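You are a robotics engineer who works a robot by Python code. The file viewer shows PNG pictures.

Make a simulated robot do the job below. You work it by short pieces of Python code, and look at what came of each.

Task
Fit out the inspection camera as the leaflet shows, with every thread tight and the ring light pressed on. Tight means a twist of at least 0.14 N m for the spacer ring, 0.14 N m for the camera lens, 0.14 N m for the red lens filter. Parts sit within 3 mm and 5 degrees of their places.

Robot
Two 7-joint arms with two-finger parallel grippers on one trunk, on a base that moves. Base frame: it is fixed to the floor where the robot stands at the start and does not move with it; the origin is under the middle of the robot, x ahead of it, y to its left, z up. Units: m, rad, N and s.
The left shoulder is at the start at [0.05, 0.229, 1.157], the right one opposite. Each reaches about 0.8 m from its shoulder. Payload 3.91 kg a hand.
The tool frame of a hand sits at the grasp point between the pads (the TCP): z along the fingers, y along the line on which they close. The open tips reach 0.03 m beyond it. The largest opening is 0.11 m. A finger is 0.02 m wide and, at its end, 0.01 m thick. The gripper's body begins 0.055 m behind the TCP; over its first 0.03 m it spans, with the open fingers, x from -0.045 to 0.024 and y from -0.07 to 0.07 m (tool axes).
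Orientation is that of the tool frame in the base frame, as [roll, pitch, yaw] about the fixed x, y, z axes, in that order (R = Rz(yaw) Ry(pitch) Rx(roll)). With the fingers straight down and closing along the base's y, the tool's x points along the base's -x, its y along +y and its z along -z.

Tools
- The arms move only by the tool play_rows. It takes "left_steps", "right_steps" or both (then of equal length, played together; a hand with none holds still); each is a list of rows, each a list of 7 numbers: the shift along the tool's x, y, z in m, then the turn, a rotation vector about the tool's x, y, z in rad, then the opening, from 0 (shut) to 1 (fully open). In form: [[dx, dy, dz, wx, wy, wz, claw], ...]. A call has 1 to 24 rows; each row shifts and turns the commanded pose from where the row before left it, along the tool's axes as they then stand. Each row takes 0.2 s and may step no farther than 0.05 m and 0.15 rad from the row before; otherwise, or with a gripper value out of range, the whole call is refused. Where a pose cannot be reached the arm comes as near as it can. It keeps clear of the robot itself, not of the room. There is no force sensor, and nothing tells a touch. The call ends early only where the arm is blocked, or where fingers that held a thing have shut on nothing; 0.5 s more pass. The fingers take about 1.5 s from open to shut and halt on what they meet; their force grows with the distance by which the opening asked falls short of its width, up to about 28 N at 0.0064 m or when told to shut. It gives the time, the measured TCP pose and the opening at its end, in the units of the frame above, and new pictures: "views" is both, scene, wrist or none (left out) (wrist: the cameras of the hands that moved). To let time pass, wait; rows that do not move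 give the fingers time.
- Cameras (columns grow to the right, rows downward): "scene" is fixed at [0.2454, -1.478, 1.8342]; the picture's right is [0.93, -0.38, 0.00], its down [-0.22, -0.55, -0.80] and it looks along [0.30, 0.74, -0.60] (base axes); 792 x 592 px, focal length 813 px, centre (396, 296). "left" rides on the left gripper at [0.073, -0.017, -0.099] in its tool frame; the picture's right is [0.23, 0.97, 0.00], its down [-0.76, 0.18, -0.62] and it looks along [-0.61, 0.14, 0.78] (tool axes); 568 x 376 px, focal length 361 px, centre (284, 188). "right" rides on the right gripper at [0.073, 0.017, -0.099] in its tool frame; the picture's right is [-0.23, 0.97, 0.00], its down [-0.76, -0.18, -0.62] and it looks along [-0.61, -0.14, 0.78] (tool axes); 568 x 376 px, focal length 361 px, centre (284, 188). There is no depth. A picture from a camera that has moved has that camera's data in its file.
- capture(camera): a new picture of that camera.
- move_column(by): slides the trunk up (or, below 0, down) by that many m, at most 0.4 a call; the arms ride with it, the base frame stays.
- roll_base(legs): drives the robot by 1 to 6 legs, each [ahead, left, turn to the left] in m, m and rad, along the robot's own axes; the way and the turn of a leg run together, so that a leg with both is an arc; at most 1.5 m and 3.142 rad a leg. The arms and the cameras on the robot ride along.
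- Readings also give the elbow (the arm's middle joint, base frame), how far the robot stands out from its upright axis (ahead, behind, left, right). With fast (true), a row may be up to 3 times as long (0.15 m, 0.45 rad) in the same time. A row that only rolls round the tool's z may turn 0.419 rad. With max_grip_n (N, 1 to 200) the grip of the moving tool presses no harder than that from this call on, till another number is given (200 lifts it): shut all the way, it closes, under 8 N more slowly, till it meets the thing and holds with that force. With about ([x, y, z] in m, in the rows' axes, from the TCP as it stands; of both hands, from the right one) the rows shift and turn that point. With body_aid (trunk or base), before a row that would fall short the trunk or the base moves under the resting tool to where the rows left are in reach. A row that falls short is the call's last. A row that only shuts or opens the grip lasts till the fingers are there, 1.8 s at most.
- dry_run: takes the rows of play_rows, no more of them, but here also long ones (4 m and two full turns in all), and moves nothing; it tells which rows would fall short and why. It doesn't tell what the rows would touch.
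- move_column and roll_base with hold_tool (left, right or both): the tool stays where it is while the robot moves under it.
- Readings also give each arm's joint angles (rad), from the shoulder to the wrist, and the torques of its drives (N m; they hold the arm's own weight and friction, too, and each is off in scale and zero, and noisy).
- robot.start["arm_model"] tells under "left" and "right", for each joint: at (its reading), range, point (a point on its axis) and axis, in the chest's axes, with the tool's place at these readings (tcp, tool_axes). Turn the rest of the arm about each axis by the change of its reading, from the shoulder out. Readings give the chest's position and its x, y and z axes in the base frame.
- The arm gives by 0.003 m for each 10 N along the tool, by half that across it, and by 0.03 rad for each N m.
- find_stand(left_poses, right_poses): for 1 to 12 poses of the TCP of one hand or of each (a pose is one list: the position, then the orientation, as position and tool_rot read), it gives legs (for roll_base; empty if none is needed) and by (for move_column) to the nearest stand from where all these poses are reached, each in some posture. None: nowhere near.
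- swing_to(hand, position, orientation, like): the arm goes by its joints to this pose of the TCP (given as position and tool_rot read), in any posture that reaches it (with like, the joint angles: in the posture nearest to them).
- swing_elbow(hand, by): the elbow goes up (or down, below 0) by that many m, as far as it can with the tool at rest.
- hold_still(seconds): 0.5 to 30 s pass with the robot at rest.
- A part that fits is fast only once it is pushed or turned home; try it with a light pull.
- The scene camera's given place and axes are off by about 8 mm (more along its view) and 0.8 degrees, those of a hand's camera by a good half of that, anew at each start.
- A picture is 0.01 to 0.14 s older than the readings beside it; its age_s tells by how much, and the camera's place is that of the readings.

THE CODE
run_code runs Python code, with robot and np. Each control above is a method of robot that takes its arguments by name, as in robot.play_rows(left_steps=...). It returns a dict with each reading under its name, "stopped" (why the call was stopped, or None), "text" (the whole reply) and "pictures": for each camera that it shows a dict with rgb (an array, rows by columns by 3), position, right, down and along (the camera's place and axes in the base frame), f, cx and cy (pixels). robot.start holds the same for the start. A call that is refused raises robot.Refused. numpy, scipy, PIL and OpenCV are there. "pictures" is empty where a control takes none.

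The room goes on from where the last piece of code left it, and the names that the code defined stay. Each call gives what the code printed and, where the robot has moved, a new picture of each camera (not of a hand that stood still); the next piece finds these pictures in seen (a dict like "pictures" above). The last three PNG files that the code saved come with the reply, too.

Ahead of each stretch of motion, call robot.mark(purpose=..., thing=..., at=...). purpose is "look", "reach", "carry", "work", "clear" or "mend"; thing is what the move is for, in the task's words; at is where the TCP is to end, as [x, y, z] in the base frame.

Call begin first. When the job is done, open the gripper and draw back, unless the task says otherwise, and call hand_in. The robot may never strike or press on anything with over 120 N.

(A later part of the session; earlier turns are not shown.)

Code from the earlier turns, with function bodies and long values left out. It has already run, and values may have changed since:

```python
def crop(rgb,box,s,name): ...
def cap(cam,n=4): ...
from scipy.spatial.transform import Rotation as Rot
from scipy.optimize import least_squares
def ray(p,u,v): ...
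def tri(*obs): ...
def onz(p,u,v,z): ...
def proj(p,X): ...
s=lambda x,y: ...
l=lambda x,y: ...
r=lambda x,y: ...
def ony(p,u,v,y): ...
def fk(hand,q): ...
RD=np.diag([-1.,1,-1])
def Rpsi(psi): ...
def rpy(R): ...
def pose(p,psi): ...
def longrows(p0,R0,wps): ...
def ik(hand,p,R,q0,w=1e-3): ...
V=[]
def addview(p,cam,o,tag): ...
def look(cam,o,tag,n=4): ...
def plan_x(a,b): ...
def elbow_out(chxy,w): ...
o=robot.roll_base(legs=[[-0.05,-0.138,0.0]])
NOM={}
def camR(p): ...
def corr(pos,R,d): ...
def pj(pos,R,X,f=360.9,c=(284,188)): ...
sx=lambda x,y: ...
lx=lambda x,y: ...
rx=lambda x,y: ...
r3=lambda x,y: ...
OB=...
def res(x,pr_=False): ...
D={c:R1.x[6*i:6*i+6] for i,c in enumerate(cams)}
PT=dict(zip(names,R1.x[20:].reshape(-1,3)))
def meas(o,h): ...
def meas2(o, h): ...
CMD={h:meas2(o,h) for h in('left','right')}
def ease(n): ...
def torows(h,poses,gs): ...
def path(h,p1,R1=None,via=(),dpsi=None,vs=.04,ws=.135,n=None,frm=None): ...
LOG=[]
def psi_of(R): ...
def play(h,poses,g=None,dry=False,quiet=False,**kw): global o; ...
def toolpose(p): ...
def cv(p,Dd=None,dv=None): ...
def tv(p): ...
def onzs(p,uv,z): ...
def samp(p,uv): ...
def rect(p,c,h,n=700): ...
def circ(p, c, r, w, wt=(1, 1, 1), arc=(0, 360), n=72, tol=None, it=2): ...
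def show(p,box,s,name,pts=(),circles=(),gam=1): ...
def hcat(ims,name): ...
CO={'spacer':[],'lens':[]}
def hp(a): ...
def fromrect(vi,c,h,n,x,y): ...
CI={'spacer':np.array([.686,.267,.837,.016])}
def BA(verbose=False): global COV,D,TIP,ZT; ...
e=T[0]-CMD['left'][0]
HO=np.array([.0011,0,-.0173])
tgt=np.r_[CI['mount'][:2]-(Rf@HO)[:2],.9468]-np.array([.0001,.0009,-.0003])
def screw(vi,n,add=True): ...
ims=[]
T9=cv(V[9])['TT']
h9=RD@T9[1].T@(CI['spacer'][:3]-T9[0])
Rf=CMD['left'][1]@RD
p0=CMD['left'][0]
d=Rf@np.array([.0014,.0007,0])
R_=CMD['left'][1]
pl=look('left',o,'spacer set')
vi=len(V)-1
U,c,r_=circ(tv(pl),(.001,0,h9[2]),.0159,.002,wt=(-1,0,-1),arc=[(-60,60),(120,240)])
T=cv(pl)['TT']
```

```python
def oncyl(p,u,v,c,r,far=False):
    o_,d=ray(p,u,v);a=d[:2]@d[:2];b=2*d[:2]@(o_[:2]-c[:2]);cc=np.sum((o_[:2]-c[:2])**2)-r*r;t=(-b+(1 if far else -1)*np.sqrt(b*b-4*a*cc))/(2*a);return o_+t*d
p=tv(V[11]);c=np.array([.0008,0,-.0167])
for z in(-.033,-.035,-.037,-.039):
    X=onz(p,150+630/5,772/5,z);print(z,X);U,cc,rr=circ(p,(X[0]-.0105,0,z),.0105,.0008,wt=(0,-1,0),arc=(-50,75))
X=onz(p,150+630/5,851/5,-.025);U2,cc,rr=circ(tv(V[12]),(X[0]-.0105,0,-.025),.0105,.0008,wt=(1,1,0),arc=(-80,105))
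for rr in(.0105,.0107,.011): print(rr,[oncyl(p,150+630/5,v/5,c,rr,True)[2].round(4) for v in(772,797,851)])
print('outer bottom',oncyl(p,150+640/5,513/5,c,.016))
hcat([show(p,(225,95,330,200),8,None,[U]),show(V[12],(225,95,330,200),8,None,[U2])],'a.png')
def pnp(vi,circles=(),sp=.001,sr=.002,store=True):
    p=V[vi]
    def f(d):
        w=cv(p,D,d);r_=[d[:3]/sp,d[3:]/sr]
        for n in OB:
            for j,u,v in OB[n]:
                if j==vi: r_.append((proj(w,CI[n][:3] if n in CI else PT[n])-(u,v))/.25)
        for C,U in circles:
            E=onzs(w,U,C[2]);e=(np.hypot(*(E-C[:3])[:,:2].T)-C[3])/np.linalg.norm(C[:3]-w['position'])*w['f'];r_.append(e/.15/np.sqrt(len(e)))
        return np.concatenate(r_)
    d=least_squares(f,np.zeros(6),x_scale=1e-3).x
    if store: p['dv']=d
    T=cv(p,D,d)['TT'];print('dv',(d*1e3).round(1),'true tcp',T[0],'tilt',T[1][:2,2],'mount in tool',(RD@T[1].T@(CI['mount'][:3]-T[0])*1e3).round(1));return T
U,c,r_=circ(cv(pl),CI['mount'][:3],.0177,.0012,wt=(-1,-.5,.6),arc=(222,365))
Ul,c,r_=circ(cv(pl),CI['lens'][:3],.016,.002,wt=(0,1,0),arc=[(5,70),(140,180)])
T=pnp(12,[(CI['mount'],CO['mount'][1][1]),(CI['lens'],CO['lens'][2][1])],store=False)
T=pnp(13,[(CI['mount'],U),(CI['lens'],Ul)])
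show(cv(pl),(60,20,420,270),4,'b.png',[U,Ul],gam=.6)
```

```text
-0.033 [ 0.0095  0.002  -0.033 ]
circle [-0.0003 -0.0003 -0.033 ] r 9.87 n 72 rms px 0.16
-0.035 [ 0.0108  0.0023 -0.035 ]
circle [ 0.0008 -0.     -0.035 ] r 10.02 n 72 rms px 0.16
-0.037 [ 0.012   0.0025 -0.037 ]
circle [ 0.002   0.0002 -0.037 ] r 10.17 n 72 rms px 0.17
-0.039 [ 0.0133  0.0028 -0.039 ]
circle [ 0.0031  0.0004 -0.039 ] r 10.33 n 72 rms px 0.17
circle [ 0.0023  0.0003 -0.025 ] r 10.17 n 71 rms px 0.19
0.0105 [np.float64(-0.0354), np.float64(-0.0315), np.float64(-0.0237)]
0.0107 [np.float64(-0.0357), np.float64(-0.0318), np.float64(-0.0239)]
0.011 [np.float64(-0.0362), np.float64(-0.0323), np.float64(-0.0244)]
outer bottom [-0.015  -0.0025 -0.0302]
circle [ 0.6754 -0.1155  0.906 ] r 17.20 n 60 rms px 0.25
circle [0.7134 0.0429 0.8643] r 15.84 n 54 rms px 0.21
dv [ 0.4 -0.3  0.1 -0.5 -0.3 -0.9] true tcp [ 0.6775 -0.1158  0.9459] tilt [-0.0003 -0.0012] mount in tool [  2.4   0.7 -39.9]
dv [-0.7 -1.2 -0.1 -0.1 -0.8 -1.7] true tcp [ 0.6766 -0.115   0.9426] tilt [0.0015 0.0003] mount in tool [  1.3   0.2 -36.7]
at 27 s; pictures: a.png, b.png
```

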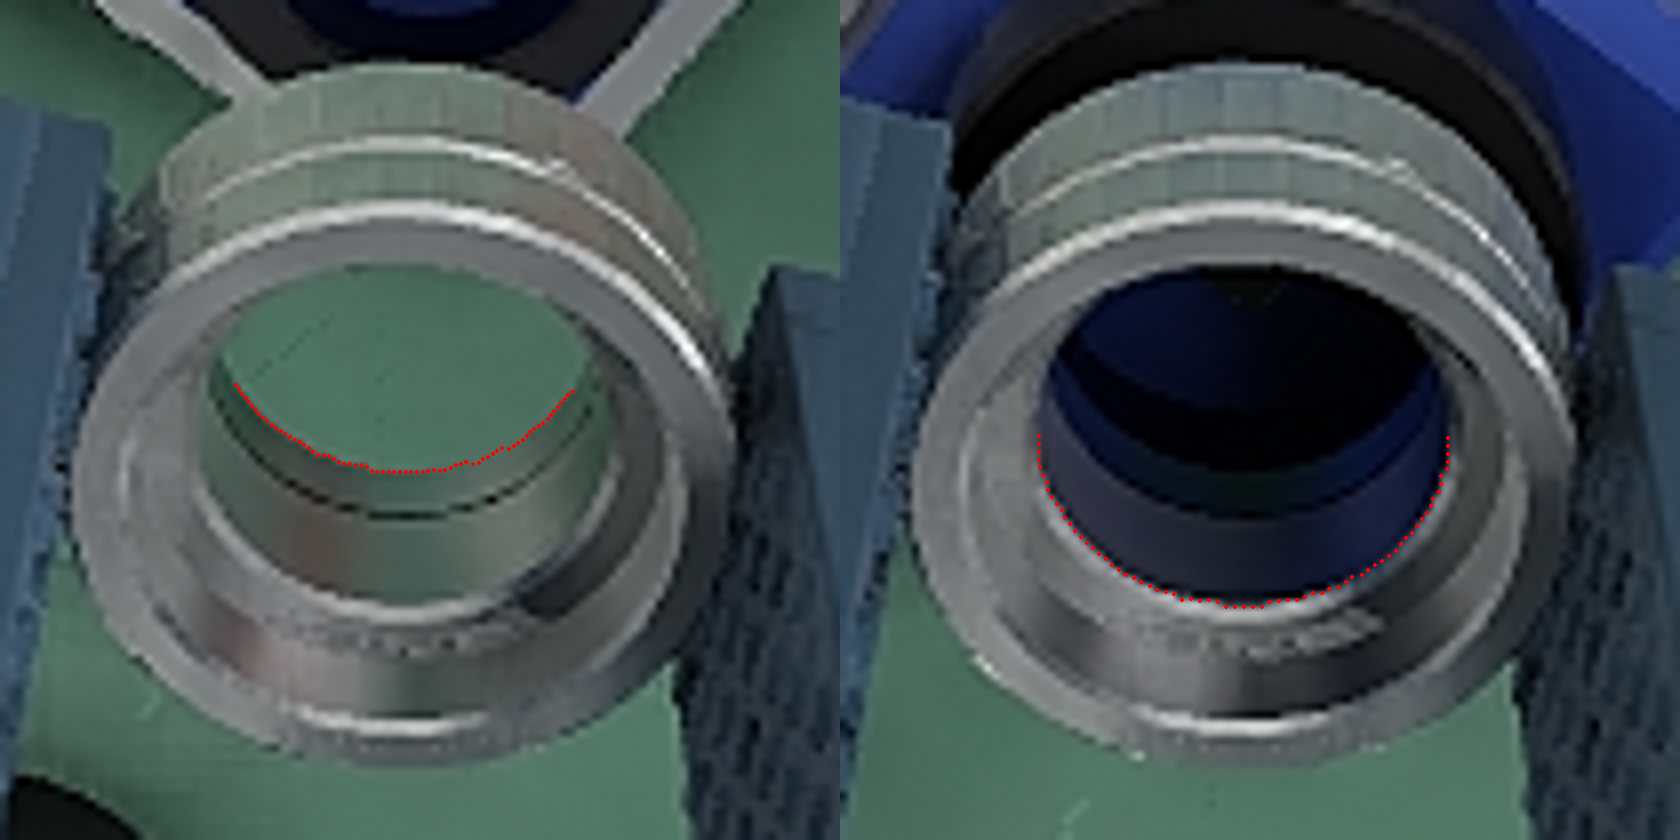

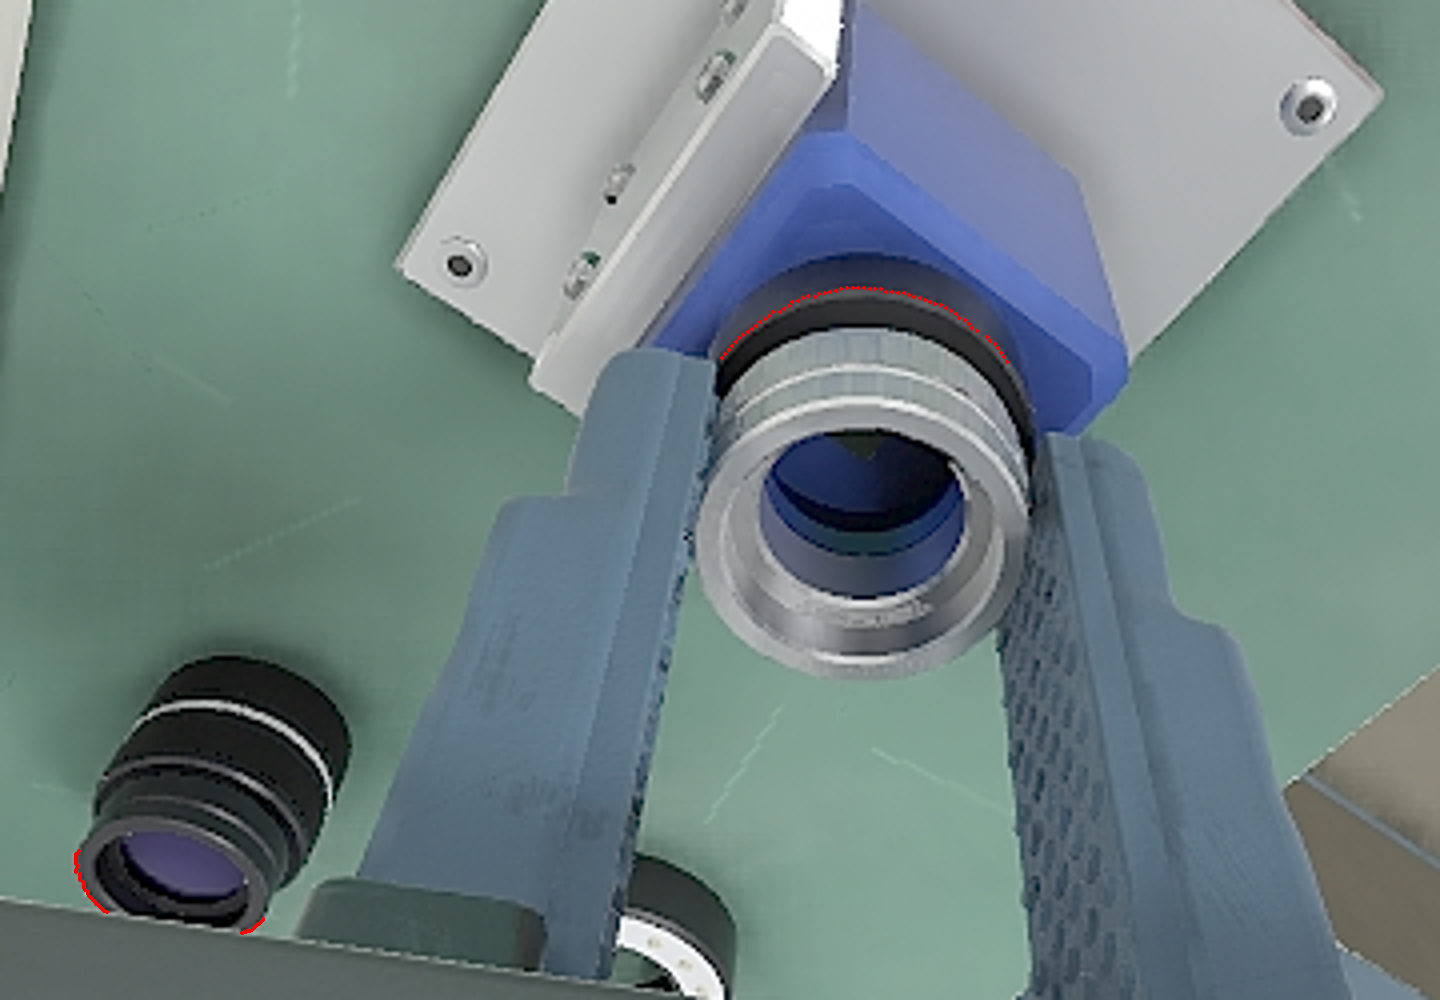

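```python
def turn(h,ang,off=(0,0),dz=0,dxy=(0,0),step=.36):
    p0,R0=CMD[h];off=np.array([off[0],off[1],0.]);c=p0+R0@RD@off;n=int(np.ceil(abs(ang)/step))+1
    w=np.ones(n);w[0]=w[-1]=.5;ss=np.cumsum(w)/w.sum();out=[]
    for s_ in ss:
        R=R0@Rot.from_rotvec([0,0,ang*s_]).as_matrix();out.append((c-R@RD@off+np.array([dxy[0],dxy[1],dz])*s_,R))
    return out
robot.mark(purpose='work',thing='spacer ring',at=[0.676,-0.114,0.939])
ps_=turn('left',2.9,off=(.0005,0),dz=-.0003)
if 'every row' in play('left',ps_,dry=True):
    play('left',ps_)
    pl=look('left',o,'spacer turn1');vi=len(V)-1
    U,c,r_=circ(tv(pl),(.001,0,h9[2]),.0159,.002,wt=(-1,0,-1),arc=[(-60,60),(120,240)])
    print({n:proj(cv(pl),PT[n]) for n in('fl','nl','fr','nr')})
    hcat([show(cv(pl),(210,60,345,200),7,None,[U],circles=[(CI['mount'][:3],.0177)],gam=.6),show(cap('scene'),(315,205,365,275),14,None)],'a.png')
```

```text
10 every row is in reach
t 29.3 p [ 0.6749 -0.1147  0.9407] err mm [ 0.2 -0.7  2.9] rot [-0.005 -0.004  0.008] w 0.031 
  q [1.429, 0.482, -1.442, 1.457, 1.44, -1.613, 0.024] tq [10.3, 0.67, 3.01, 0.77, 0.09, -0.94, -0.01] 
  elbow [0.4888, 0.1196, 1.1198] out [0.579, 0.295, 0.42, 0.486] chest [0.1558, -0.2317, 1.1563]
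circle [ 0.0011  0.0001 -0.0167] r 15.77 n 71 rms px 0.21
{'fl': array([387.2349,  71.1947]), 'nl': array([302.6244, -67.2369]), 'fr': array([263.7887, 154.0717]), 'nr': array([168.5578,  56.9167])}
at 29 s; pictures: scene, left, a.png
```

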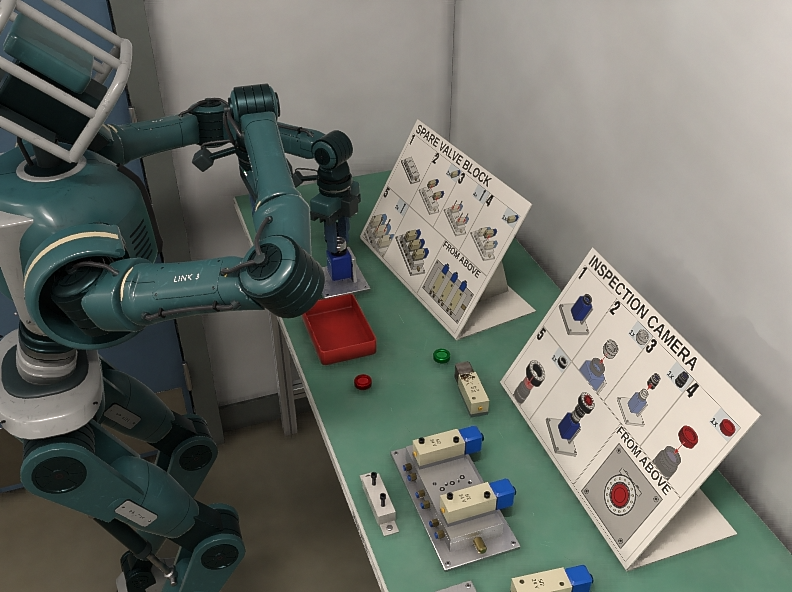

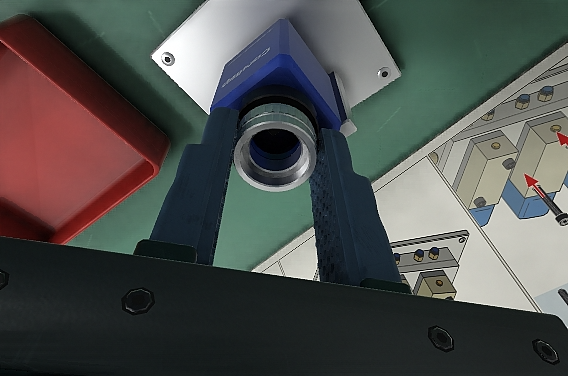

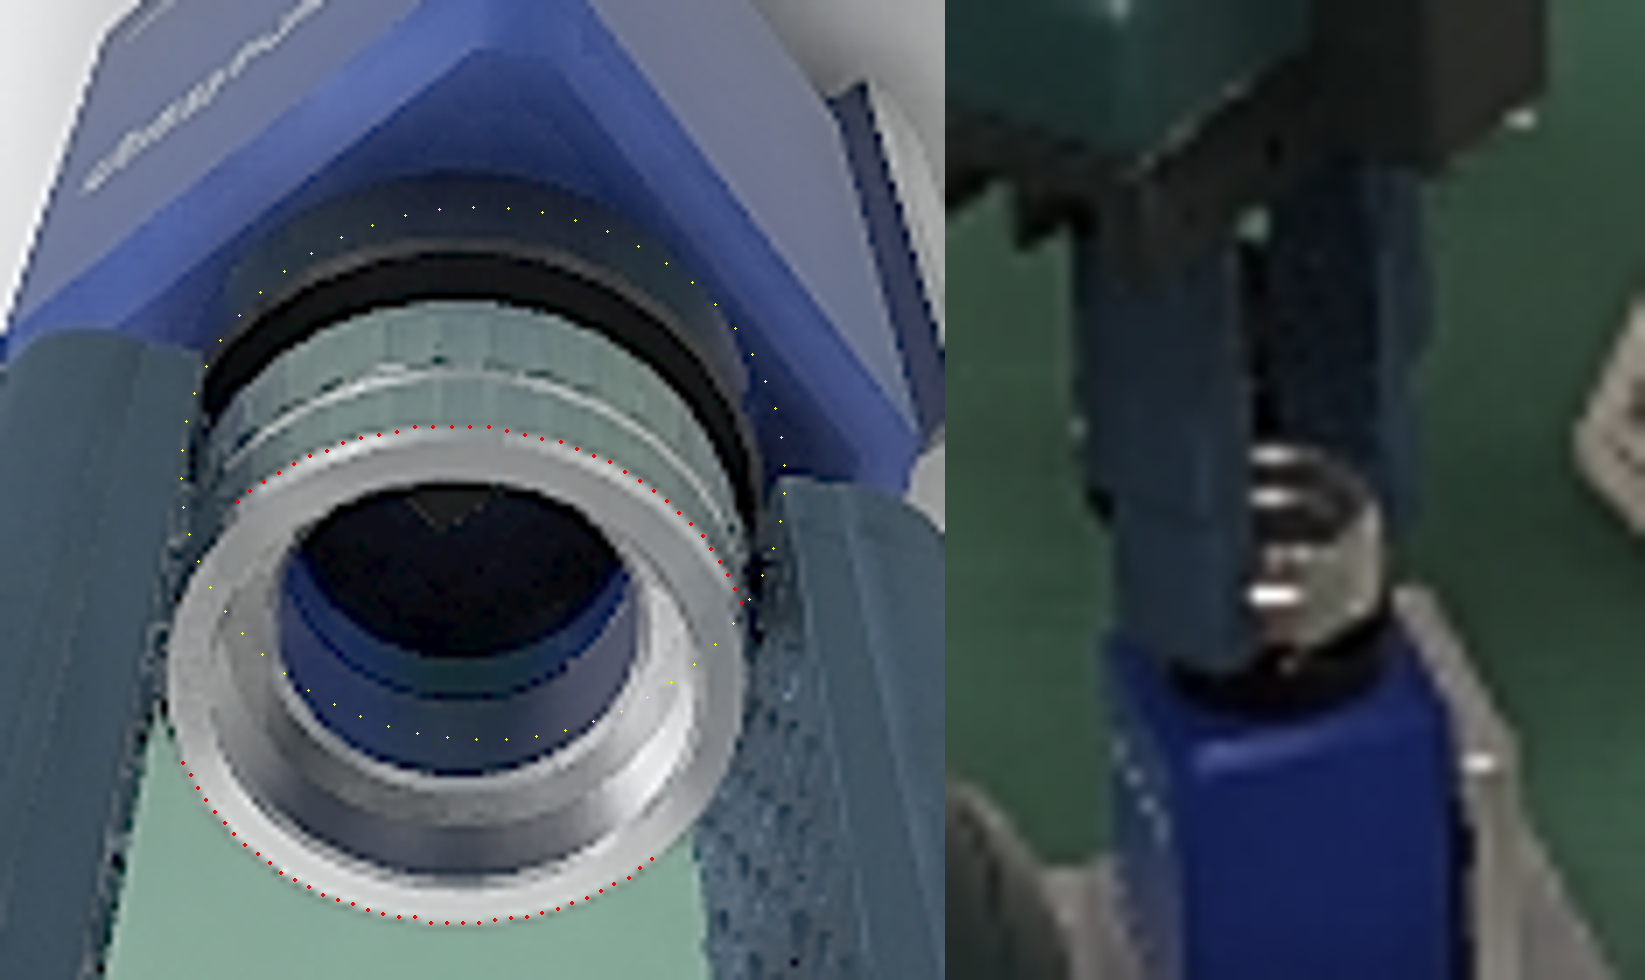

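```python
def screw(vi,n,uv=None,add=True):
    p=cv(V[vi]);u0=proj(p,PT[n]);R_=.0024*p['f']/((PT[n]-p['position'])@p['along'])
    u=np.array(u0 if uv is None else uv,float);th=np.linspace(0,6.28,16,endpoint=False);ring=np.c_[np.cos(th),np.sin(th)]
    g=np.arange(-6,6.1,.5);C=u+np.stack(np.meshgrid(g,g),-1).reshape(-1,2)
    sc_=np.percentile(samp(p,C[:,None]+ring*R_*.95).mean(-1),25,axis=1)-samp(p,C[:,None]+ring*R_*.3).mean((1,2));u=C[sc_.argmax()]
    g=np.linspace(-R_,R_,21);G=np.stack(np.meshgrid(g,g),-1);m=np.linalg.norm(G,axis=2)<=R_*.9
    for k in range(8):
        I=samp(p,u+G).mean(-1);w=np.clip((np.percentile(I[m],70)+I[m].min())/2-I,0,15)*m;u=u+(G*w[...,None]).sum((0,1))/w.sum()
    print(n,vi,u.round(2),(u-u0).round(1),'score %.0f'%sc_.max())
    if add: OB[n]=[ob for ob in OB[n] if ob[0]!=vi]+[(vi,*u)]
    m=u.astype(int);return show(p,(m[0]-12,m[1]-12,m[0]+12,m[1]+12),8,None,[[u]])
hcat([screw(vi,n) for vi in(11,12,13,14) for n in('fl','nr')],'a.png')
U,c,r_=circ(cv(V[13]),CI['mount'][:3],.0177,.0012,wt=(-1,-.5,.6),arc=(222,365));CO['mount'].append((13,U));CO['lens'].append((13,Ul))
pnp(14)
c=onz(cv(pl),210+460/7,60+240/7,CI['mount'][2]);dd=(c-cv(pl)['position'])*[1,1,0];c=c+dd/np.linalg.norm(dd)*.0177
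U,c,r_=circ(cv(pl),c,.0177,.0008,wt=(-1,-.5,.6),arc=(58,200));CO['mount'].append((14,U))
show(pl,(210,60,345,200),7,'b.png',[U],gam=.6)
BA(True)
for vi in(12,13,14):
    T=cv(V[vi])['TT'];print(vi,'tcp',T[0],'mount in tool',(RD@T[1].T@(CI['mount'][:3]-T[0])*1e3).round(1))
T9=cv(V[9])['TT'];h9=RD@T9[1].T@(CI['spacer'][:3]-T9[0]);print(h9)
for vi in (12,13,14): U,c,r_=circ(tv(V[vi]),(.001,0,h9[2]),.0159,.002,wt=(-1,0,-1),arc=[(-60,60),(120,240)])
for vi in range(7,15):
    p=V[vi];oo=p['o'];Rc=camR(p)@NOM['left'][1].T;C=np.array(oo['chest axes']).T
    print(vi,p['tp'],p['position']-Rc@NOM['left'][0],C@fk('left',oo['left_joint angles'])[0]+oo['chest position'],oo['chest position'],C[:,2])
```

```text
fl 11 [193.95  55.97] [ 0.  -0.1] score 113
nr 11 [369.21  22.5 ] [0.3 0.3] score 82
fl 12 [176.47  86.45] [-0.2 -0.2] score 111
nr 12 [385.96  48.18] [-0.   0.4] score 90
fl 13 [174.97  86.63] [-0.1 -0. ] score 116
nr 13 [387.88  48.1 ] [0.3 0.5] score 86
fl 14 [384.73  74.27] [-2.5  3.1] score 110
nr 14 [167.59  59.59] [-1.   2.7] score 151
circle [ 0.6758 -0.114   0.906 ] r 17.65 n 66 rms px 0.29
dv [ 1.9  0.6 -0.4  0.2  0.8 -1.6] true tcp [ 0.6747 -0.113   0.9416] tilt [ 0.0038 -0.0056] mount in tool [  1.2   0.5 -35.6]
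circle [ 0.676  -0.1142  0.906 ] r 17.86 n 66 rms px 0.32
fl 2 [-0.9  0.1]; cbl 1 [-0.  -0.9]; cbl 11 [-0.9  0. ]; spacer 8 0.07 0.18; spacer 7 0.09 0.17; spacer 1 -0.03 0.22; spacer 9 -0.08 0.20; mount 11 -0.01 0.32; mount 12 0.01 0.27; mount 13 0.00 0.30; mount 14 0.00 0.33; lens 7 0.03 0.18; lens 11 0.05 0.19; lens 12 -0.04 0.19; lens 13 -0.04 0.22; 
D {'scene': array([-2.6, -1.6,  0.5,  3.4,  4.2,  8.6]), 'left': array([ 2.5, -1.4,  2.4,  4.2,  4.7,  3.9]), 'right': array([-3.3,  2.7,  4.5,  5.8,  0.7,  6.6])} sd left [0.2 0.5 0.6 1.2 0.9 0.9] right [0.2 0.6 0.7 1.5 1.2 1.4]
hw,tip,zt 0.0094 0.0280 0.8206 [0.0001 0.0008 0.0011]
spacer [0.6853 0.267  0.8388 0.0158] [0.26 0.38 0.98 0.07]
mount [ 0.6759 -0.1148  0.9068  0.0176] [0.2  0.2  0.85 0.06]
lens [0.714  0.0437 0.8645 0.0159] [0.2  0.28 0.84 0.1 ]
{1: array([-0.2,  0.1, -0.3,  0.2, -0.4, -0.7]), 2: array([-0.1, -0.2, -0.2,  0.2, -0.4,  0.3]), 3: array([ 0.1, -0.1,  0. , -0. ,  0.2,  0.1]), 4: array([ 0., -0.,  0.,  0.,  0.,  0.]), 5: array([ 0.2,  0.3, -0. , -0.4,  0.2, -0.4]), 6: array([ 0.,  0., -0., -0., -0., -0.]), 7: array([ 0.2,  0.7,  0.1, -0.7,  0.2,  0.5]), 8: array([ 0.4, -0.1,  0.1,  0.1,  0.1,  0. ]), 9: array([ 1.3,  0. ,  0. , -0. , -0. , -0. ]), 11: array([ 0.3,  0.2, -0.2,  0.3,  0.3,  0.9]), 12: array([ 0.7,  0.1,  0.2, -0. ,  0. ,  0. ]), 13: array([-0.4, -0.8,  0. ,  0. , -0.1, -0.7]), 14: array([ 0.7,  0.3,  0.1, -0. ,  0.2, -0. ])}
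12 tcp [ 0.6772 -0.1162  0.9457] mount in tool [  1.8   0.7 -38.9]
13 tcp [ 0.6763 -0.1154  0.9425] mount in tool [  0.7   0.2 -35.7]
14 tcp [ 0.6752 -0.1141  0.9412] mount in tool [  0.7   0.2 -34.3]
[ 0.0007  0.0003 -0.0162]
circle [ 0.0005  0.     -0.0162] r 15.68 n 54 rms px 0.22
circle [ 0.0001 -0.0001 -0.0162] r 15.66 n 58 rms px 0.23
circle [ 0.0008  0.0001 -0.0162] r 15.74 n 71 rms px 0.21
7 [0.689  0.1396 1.0312] [0.6888 0.1402 1.0302] [0.6891 0.1412 1.0304] [0.1556, -0.2316, 1.156] [-0.0001  0.      1.    ]
8 [0.6872 0.2661 0.8902] [0.6877 0.2652 0.8905] [0.688  0.2673 0.8903] [0.1562, -0.2308, 1.1575] [0.0001 0.     1.    ]
9 [0.686  0.2681 0.8544] [0.6852 0.2665 0.8555] [0.6862 0.2681 0.8553] [0.1561, -0.2308, 1.1575] [0. 0. 1.]
10 [0.686  0.2681 0.8544] [0.6852 0.2665 0.8555] [0.6863 0.2681 0.8553] [0.1562, -0.2308, 1.1575] [0. 0. 1.]
11 [ 0.677  -0.1145  0.9994] [ 0.6776 -0.1164  0.9994] [ 0.677  -0.1145  0.9994] [0.1562, -0.2308, 1.158] [0.     0.0001 1.    ]
12 [ 0.6765 -0.1144  0.9455] [ 0.6776 -0.1164  0.9461] [ 0.677  -0.1156  0.9463] [0.1562, -0.2308, 1.158] [0. 0. 1.]
13 [ 0.6758 -0.1155  0.9423] [ 0.6767 -0.1166  0.9425] [ 0.6747 -0.1162  0.943 ] [0.1544, -0.2331, 1.1585] [-0.0006 -0.0001  1.    ]
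14 [ 0.6746 -0.1152  0.941 ] [ 0.6762 -0.1153  0.9423] [ 0.6753 -0.1141  0.9404] [0.1558, -0.2317, 1.1563] [-0.0001 -0.0004  1.    ]
at 29 s; pictures: a.png, b.png
```

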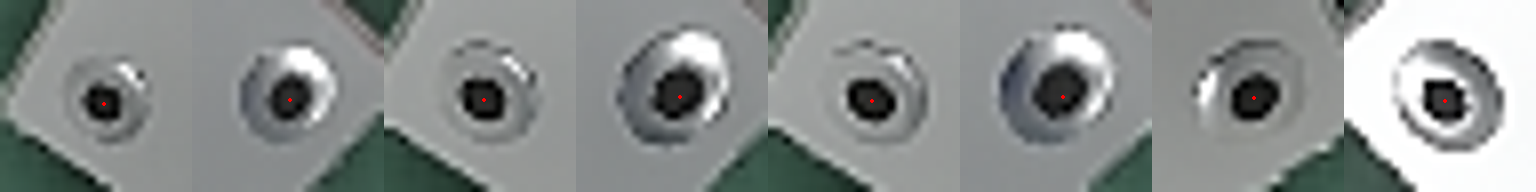

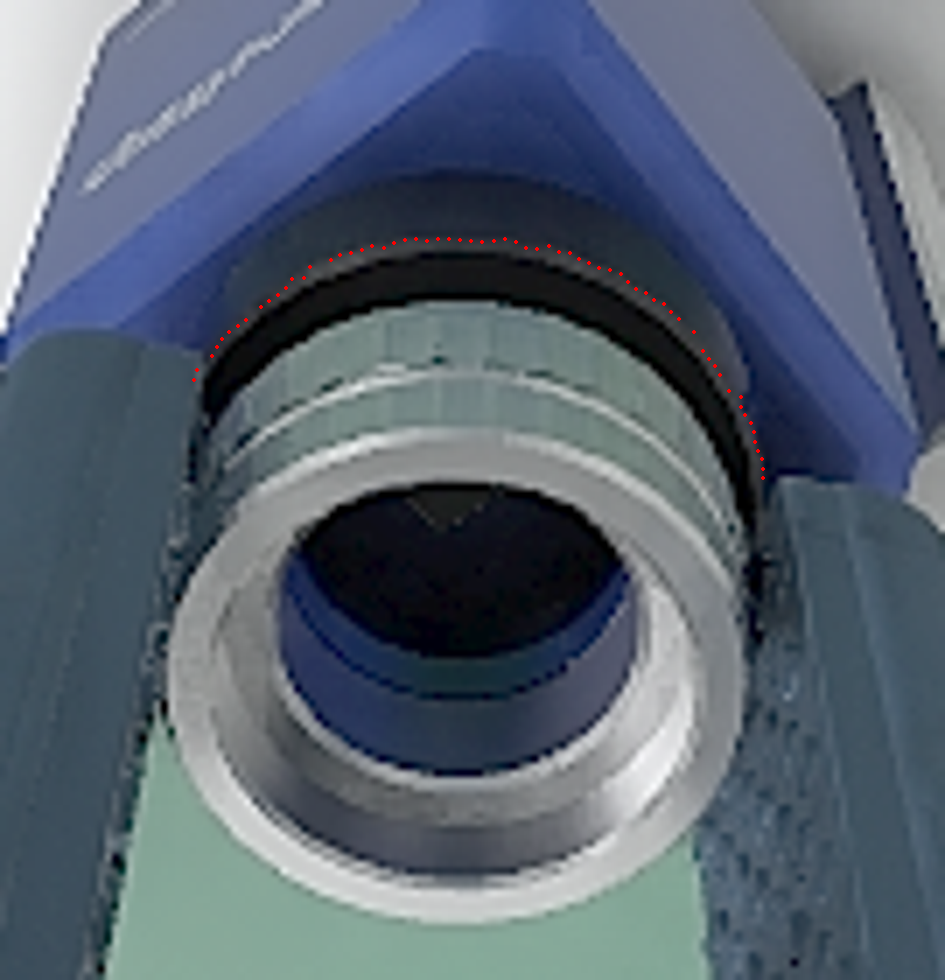

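```python
for c_ in NOM:
    old=NOM[c_][0].copy();NOM[c_][0][0]=.0731;D[c_][:3]+=NOM[c_][1].T@(old-NOM[c_][0])
for p in V: p.pop('T',None)
def fixview(vi):
    p=cv(V[vi]);ims=[]
    for n in('fl','nl','fr','nr'):
        u=proj(p,PT[n]);a=(PT[n]-CI['mount'][:3])[:2];b=p['along'][:2];ca=a@b/np.linalg.norm(a)/np.linalg.norm(b)
        if 8<u[0]<560 and 8<u[1]<125 and ca<.35: ims.append(screw(vi,n))
    pnp(vi);return ims
def after(h,tag,box=(200,50,360,210)):
    p=look(h,o,tag);fixview(len(V)-1)
    hcat([show(cv(p),box,6,None,gam=.6),show(cap('scene'),(315,195,365,275),12,None)],'a.png');return p
ps_=turn('left',2.9,off=(.0005,0),dz=-.0012)
if 'every row' in play('left',ps_,dry=True):
    play('left',ps_);pl=after('left','spacer turn2')
    U,c,r_=circ(tv(pl),(.001,0,h9[2]),.0159,.002,wt=(-1,0,-1),arc=[(-60,60),(120,240)])
```

```text
10 every row is in reach
t 31.7 p [ 0.6758 -0.1151  0.94  ] err mm [ 0.3 -0.5  3.4] rot [-0.002  0.002  0.006] w 0.031 
  q [1.471, 0.478, -1.508, 1.445, 1.484, -1.576, -2.876] tq [10.13, -0.7, 3.64, 0.01, 0.11, 0.0, -0.02] 
  elbow [0.4911, 0.1176, 1.1297] out [0.613, 0.295, 0.417, 0.486] chest [0.1554, -0.2314, 1.1568]
fl 15 [166.16  34.61] [1.5 0.9] score 101
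nr 15 [375.52  99.66] [1.2 0.3] score 114
dv [ 0.2 -0.8 -0.  -0.1  0.   1.4] true tcp [ 0.6767 -0.1152  0.9403] tilt [-0.0021 -0.0018] mount in tool [  0.9   0.1 -33.5]
circle [ 0.0013  0.0001 -0.0162] r 15.84 n 65 rms px 0.24
at 32 s; pictures: scene, left, a.png
```

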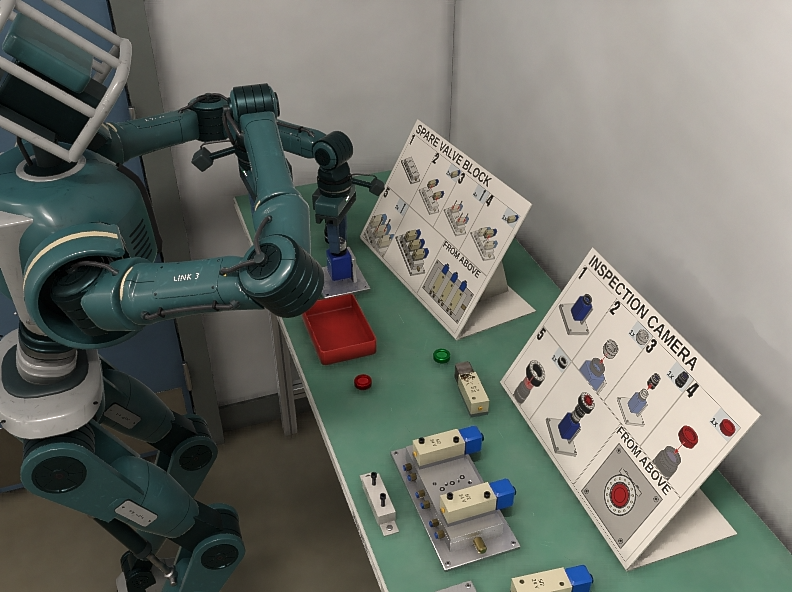

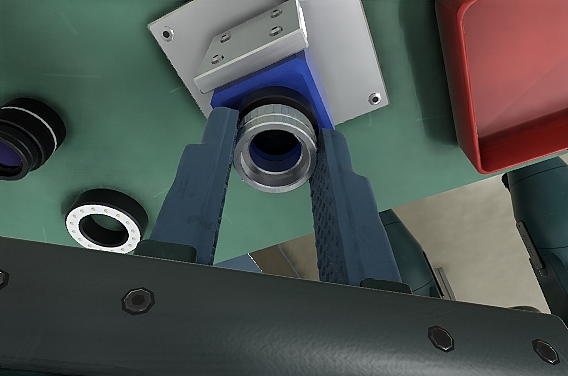

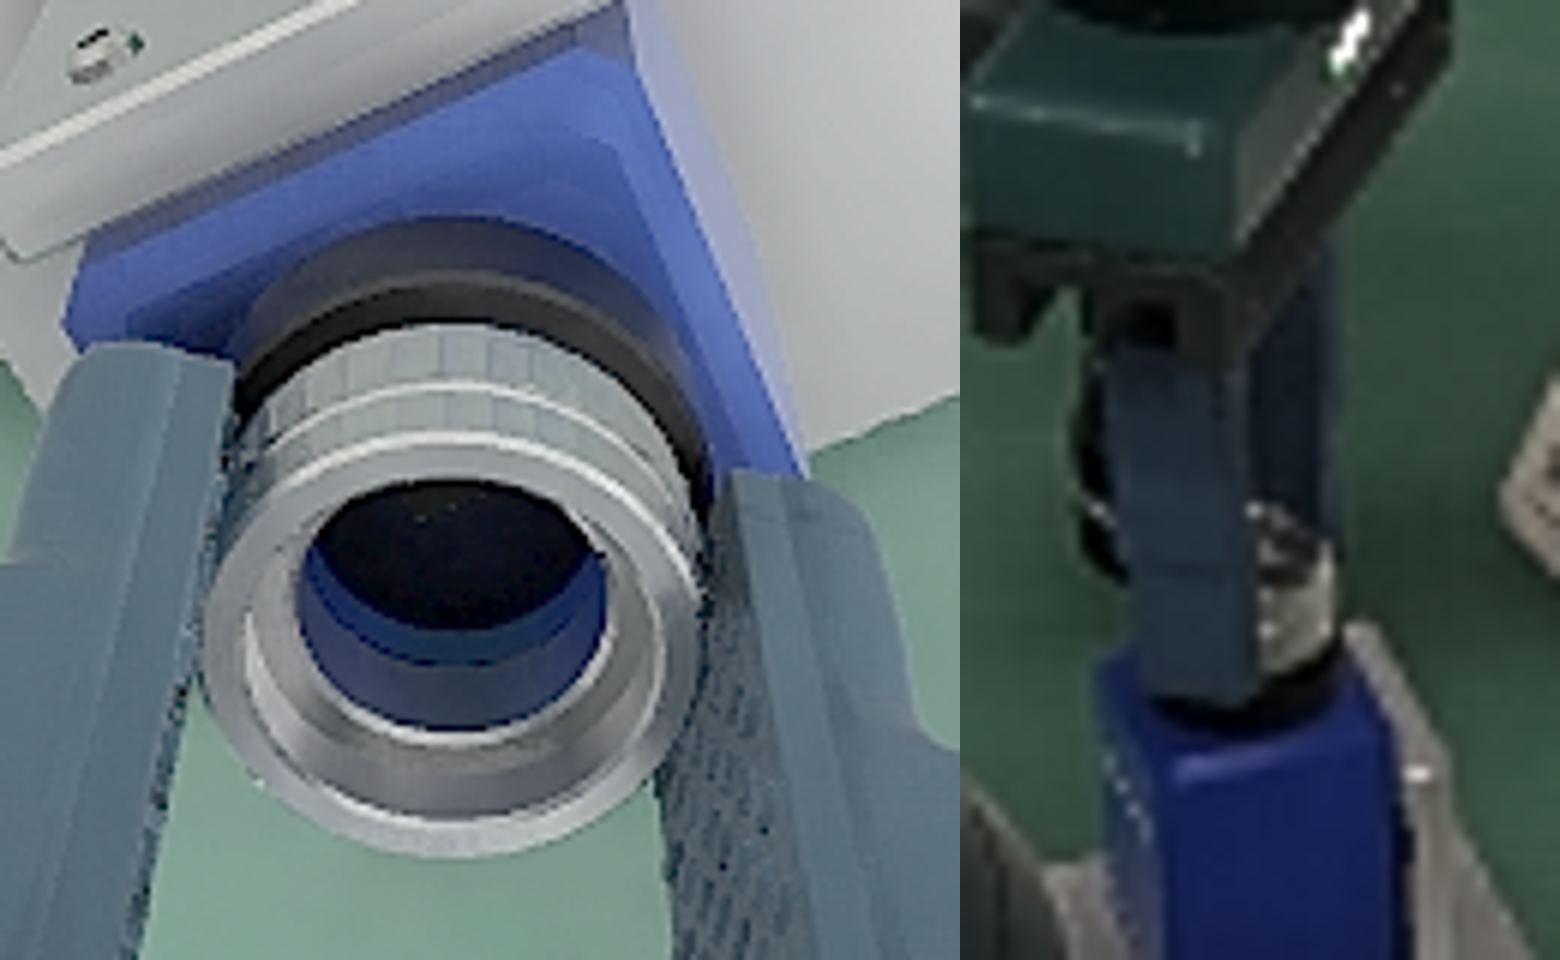

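```python
p0,R_=CMD['left']
play('left',[(p0+[0,0,.0035],R_),(p0+[0,0,.007],R_)]);pl=after('left','spacer pull')
U,c,r_=circ(tv(pl),(.001,0,h9[2]),.0159,.002,wt=(-1,0,-1),arc=[(-60,60),(120,240)])
```

```text
t 32.2 p [ 0.6758 -0.1154  0.9407] err mm [ 0.3 -0.8 -2.9] rot [-0.     0.005  0.003] w 0.031 
  q [1.473, 0.478, -1.508, 1.447, 1.487, -1.58, -2.878] tq [15.18, 1.86, 8.12, 0.22, -0.03, -0.59, -0.05] 
  elbow [0.4884, 0.1237, 1.1305] out [0.613, 0.295, 0.417, 0.486] chest [0.1565, -0.2318, 1.1578]
fl 16 [165.92  34.2 ] [1.  1.3] score 111
nr 16 [375.48  98.93] [0.8 0.9] score 128
dv [ 0.4 -0.6  0.2  0.1  0.2  0.7] true tcp [ 0.6767 -0.1153  0.9405] tilt [-0.0048 -0.0004] mount in tool [  0.8  -0.  -33.7]
circle [ 0.0012  0.0002 -0.0162] r 15.79 n 65 rms px 0.23
at 32 s; pictures: scene, a.png
```

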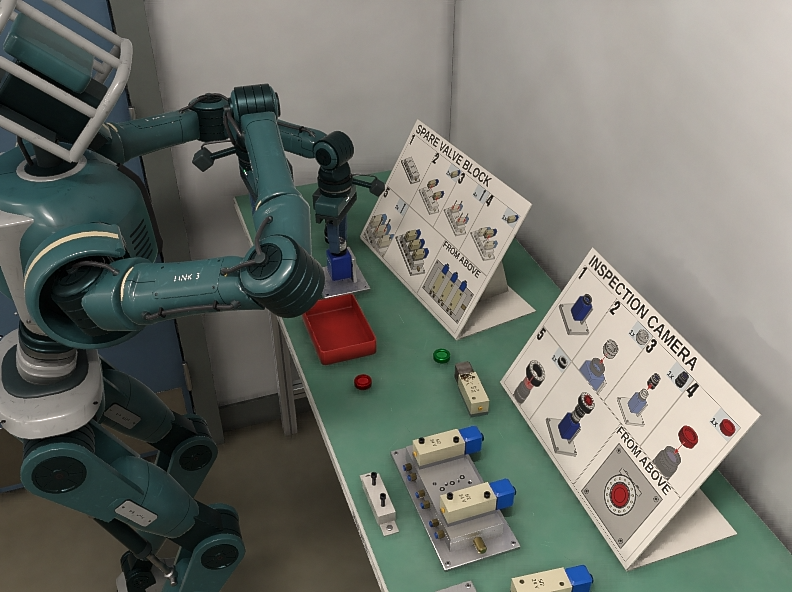

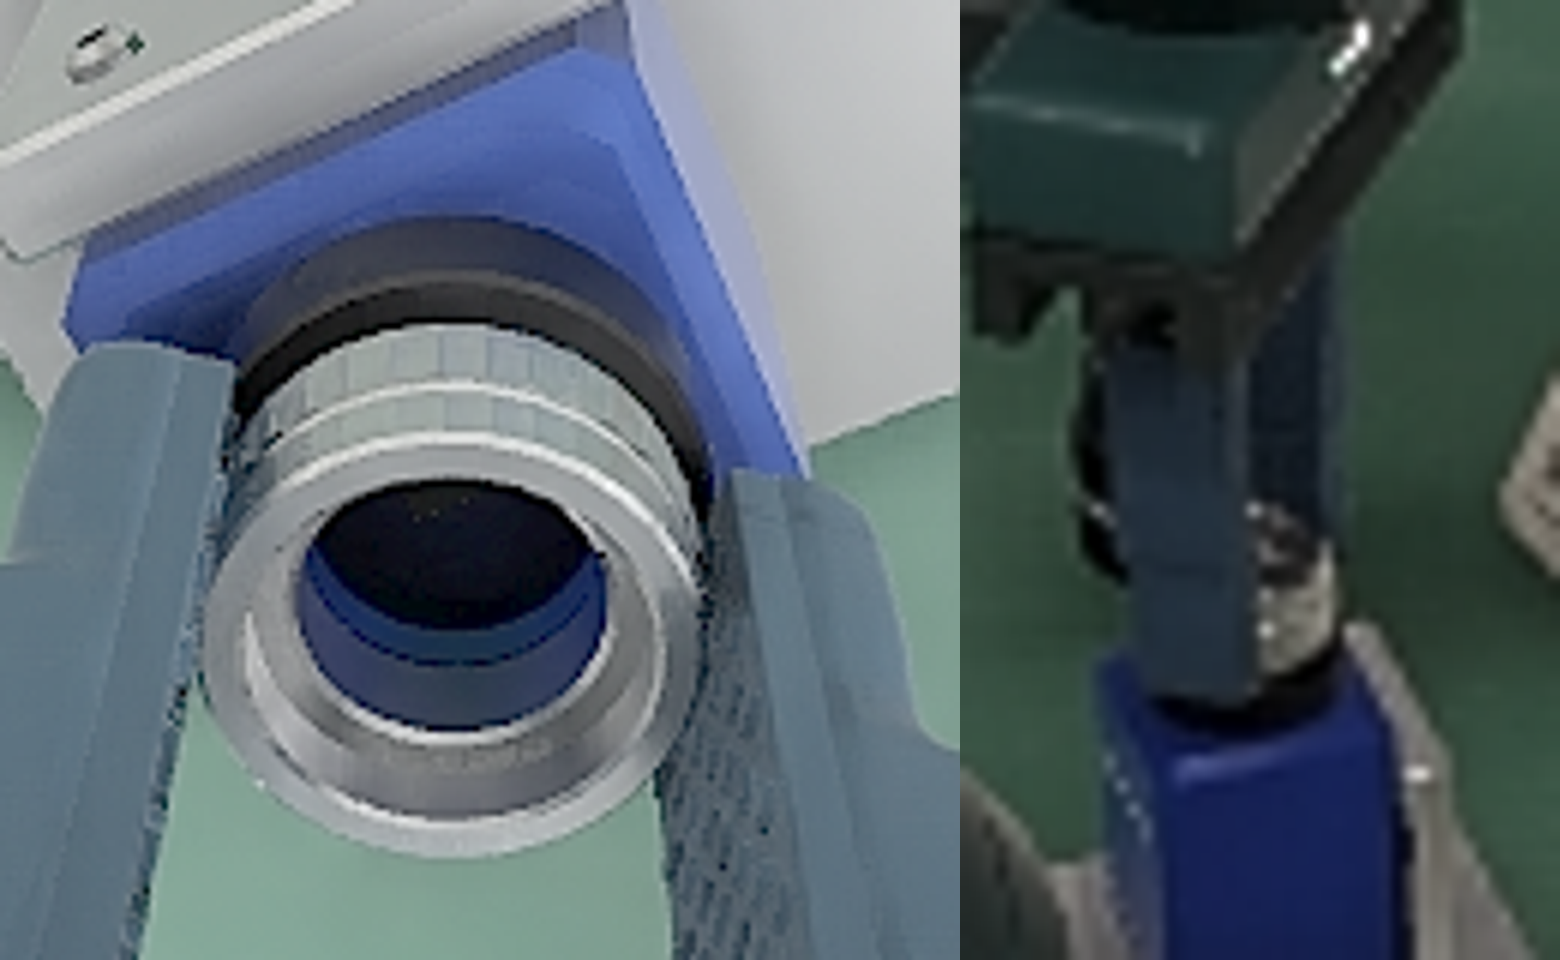

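```python
def regrip(h,cxy,z,gopen,ang=5.8,N=11):
    p0,R_=CMD[h];m=meas2(o,h)[0]
    first=[(np.r_[p0[:2],m[2]+.0004],R_)]*2
    sv=CMD[h];CMD[h]=first[-1];back=turn(h,-ang,dz=z-first[-1][0][2],dxy=np.array(cxy)-p0[:2],step=.40);CMD[h]=sv
    ps_=first+back+[back[-1]]
    play(h,ps_,g=[0,gopen]+[gopen]*len(back)+[0],max_grip_n=N)
def screw_on(h,ang,dz):
    play(h,turn(h,ang,dz=dz,step=.39),quiet=True);m=LOG[-1][2];c=LOG[-1][1]
    tq=o[h+'_joint torques'][6];print('t',o['time_s'],'q7',o[h+'_joint angles'][6],'tq7',tq,'lag %.3f'%Rot.from_matrix(m[1]@c[1].T).as_rotvec()[2],'err',((m[0]-c[0])*1e3).round(1),'z %.4f'%m[0][2],'w',o[h+'_grip_width'],'elbow',o[h+'_elbow']);return tq
CXY=(.6751,-.1144)
regrip('left',CXY,.9413,.37)
pl=look('left',o,'spacer regrip');fixview(len(V)-1);U,c,r_=circ(tv(pl),(.001,0,h9[2]),.0159,.002,wt=(-1,0,-1),arc=[(-60,60),(120,240)])
for k in range(2):
    if screw_on('left',2.9,-.0004)<-.13 or o['stopped']: break
pl=after('left','spacer turn3');U,c,r_=circ(tv(pl),(.001,0,h9[2]),.0159,.002,wt=(-1,0,-1),arc=[(-60,60),(120,240)])
```

```text
t 37.5 p [ 0.6755 -0.1139  0.9425] err mm [0.4 0.5 1.2] rot [-0.001  0.004  0.001] w 0.0311 
  q [1.344, 0.463, -1.311, 1.45, 1.353, -1.7, 2.901] tq [11.77, -0.82, 5.35, 1.4, 0.09, -0.11, 0.06] 
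  elbow [0.4887, 0.1159, 1.0956] out [0.587, 0.295, 0.419, 0.486] chest [0.156, -0.2315, 1.1582]
fl 17 [173.71  84.87] [0.1 1.3] score 109
nr 17 [387.79  46.27] [0.4 1.7] score 87
dv [ 0.5 -0.2  0.7  0.4  0.1 -0.9] true tcp [ 0.676  -0.1144  0.9419] tilt [-0.004  -0.0012] mount in tool [ -0.3   0.1 -35. ]
circle [-0.0008  0.     -0.0162] r 15.66 n 62 rms px 0.21
t 39.7 q7 0.016 tq7 0.04 lag -0.001 err [ 0.4 -1.3  1.4] z 0.9423 w 0.0308 elbow [0.4906, 0.1223, 1.118]
t 41.8 q7 -2.883 tq7 0.0 lag -0.003 err [-0.6 -0.2  1. ] z 0.9415 w 0.0307 elbow [0.491, 0.1207, 1.1326]
fl 18 [166.72  32.49] [1.2 2.4] score 99
nr 18 [376.61  96.62] [0.4 2. ] score 111
dv [ 1.  -0.6  0.2  0.4  0.5 -0.2] true tcp [ 0.6761 -0.1148  0.9411] tilt [-0.006   0.0032] mount in tool [ -0.    0.1 -34.2]
circle [-0.0005 -0.     -0.0162] r 15.61 n 65 rms px 0.24
at 42 s; pictures: scene, a.png
```

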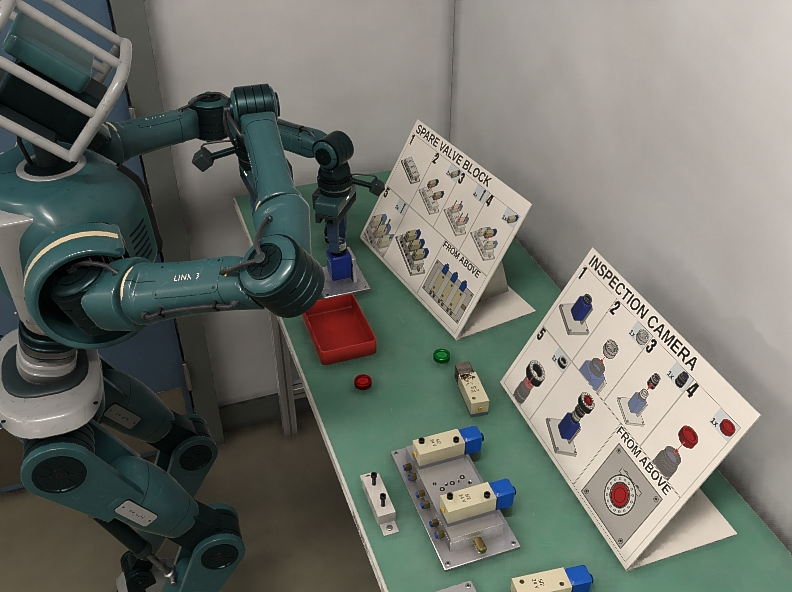

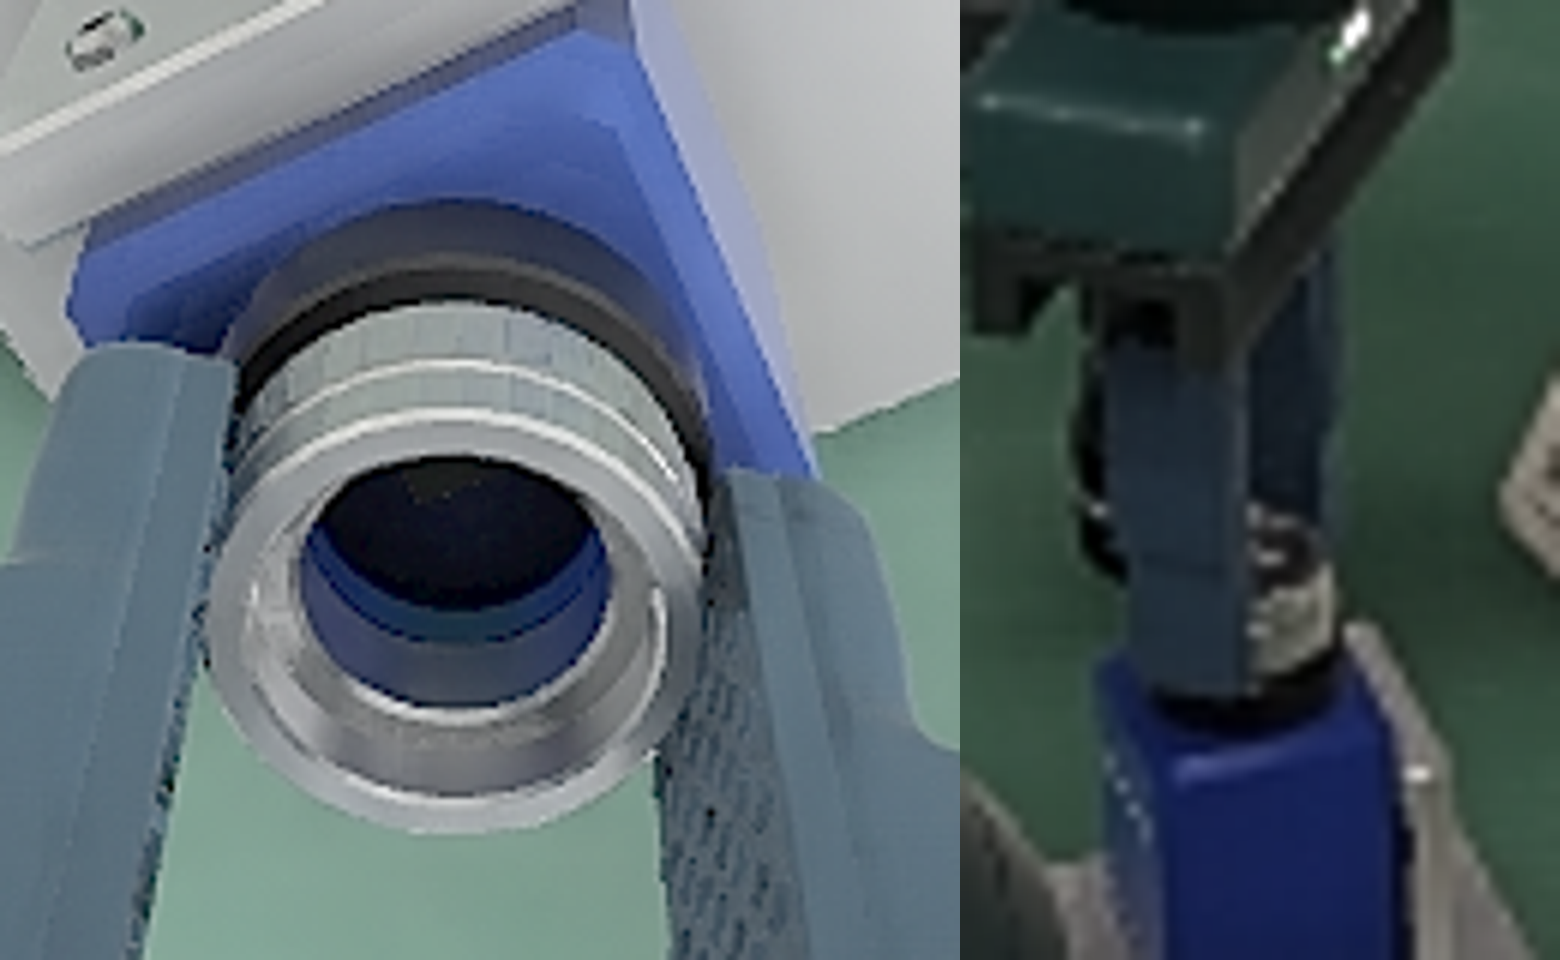

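```python
done=False
for s_ in range(2):
    regrip('left',CXY,.9396,.37)
    for ang in ((5.8,) if s_==0 else (2.9,2.9)):
        if screw_on('left',ang,-.000127*ang)<-.11 or o['stopped']: done=True;break
    pl=after('left','spacer turn');U,c,r_=circ(tv(pl),(.0,0,h9[2]),.0159,.002,wt=(-1,0,-1),arc=[(-60,60),(120,240)])
    if done: break
```

```text
t 47.4 p [ 0.6749 -0.1134  0.9409] err mm [-0.2  1.   1.3] rot [-0.001 -0.003  0.004] w 0.0306 
  q [1.332, 0.463, -1.299, 1.456, 1.337, -1.703, 2.906] tq [12.22, -0.35, 5.72, 1.41, 0.1, 0.08, -0.01] 
  elbow [0.4885, 0.1167, 1.0963] out [0.587, 0.295, 0.42, 0.486] chest [0.1553, -0.2304, 1.1583]
t 51.0 q7 -2.875 tq7 -0.02 lag 0.003 err [-0.6 -0.6  1.9] z 0.9408 w 0.0306 elbow [0.4901, 0.1218, 1.1317]
fl 19 [166.1   32.98] [0.8 1.1] score 101
nr 19 [376.45  98.52] [0.8 1. ] score 111
dv [ 0.3 -0.5  0.4  0.3  0.1 -0. ] true tcp [ 0.6757 -0.1147  0.9399] tilt [ 0.     -0.0005] mount in tool [ -0.2  -0.1 -33.1]
circle [-0.0004  0.0001 -0.0162] r 15.71 n 65 rms px 0.22
t 56.0 p [ 0.6751 -0.1147  0.9413] err mm [ 0.  -0.3  1.7] rot [ 0.004 -0.002  0.004] w 0.0307 
  q [1.354, 0.463, -1.328, 1.452, 1.358, -1.691, 2.909] tq [11.77, -0.01, 5.63, 0.93, -0.01, -0.01, 0.02] 
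  elbow [0.4862, 0.1207, 1.1006] out [0.587, 0.295, 0.419, 0.485] chest [0.1552, -0.2323, 1.1572]
t 58.2 q7 0.017 tq7 0.07 lag 0.000 err [ 0.7 -1.3  2.2] z 0.9414 w 0.0308 elbow [0.4898, 0.1226, 1.1205]
t 60.3 q7 -2.883 tq7 0.01 lag -0.003 err [ 0.4 -0.4  1.8] z 0.9407 w 0.0308 elbow [0.4906, 0.1213, 1.1317]
fl 20 [166.15  35.  ] [-0.1  0.9] score 106
nr 20 [376.45  98.67] [0.2 0.6] score 110
dv [ 0.2 -0.1  0.5 -0.2  0.1  0.8] true tcp [ 0.6763 -0.1149  0.94  ] tilt [-0.001  -0.0019] mount in tool [  0.4   0.1 -33.2]
circle [-0.0003 -0.0001 -0.0162] r 15.63 n 69 rms px 0.24
at 60 s; pictures: scene, a.png
```

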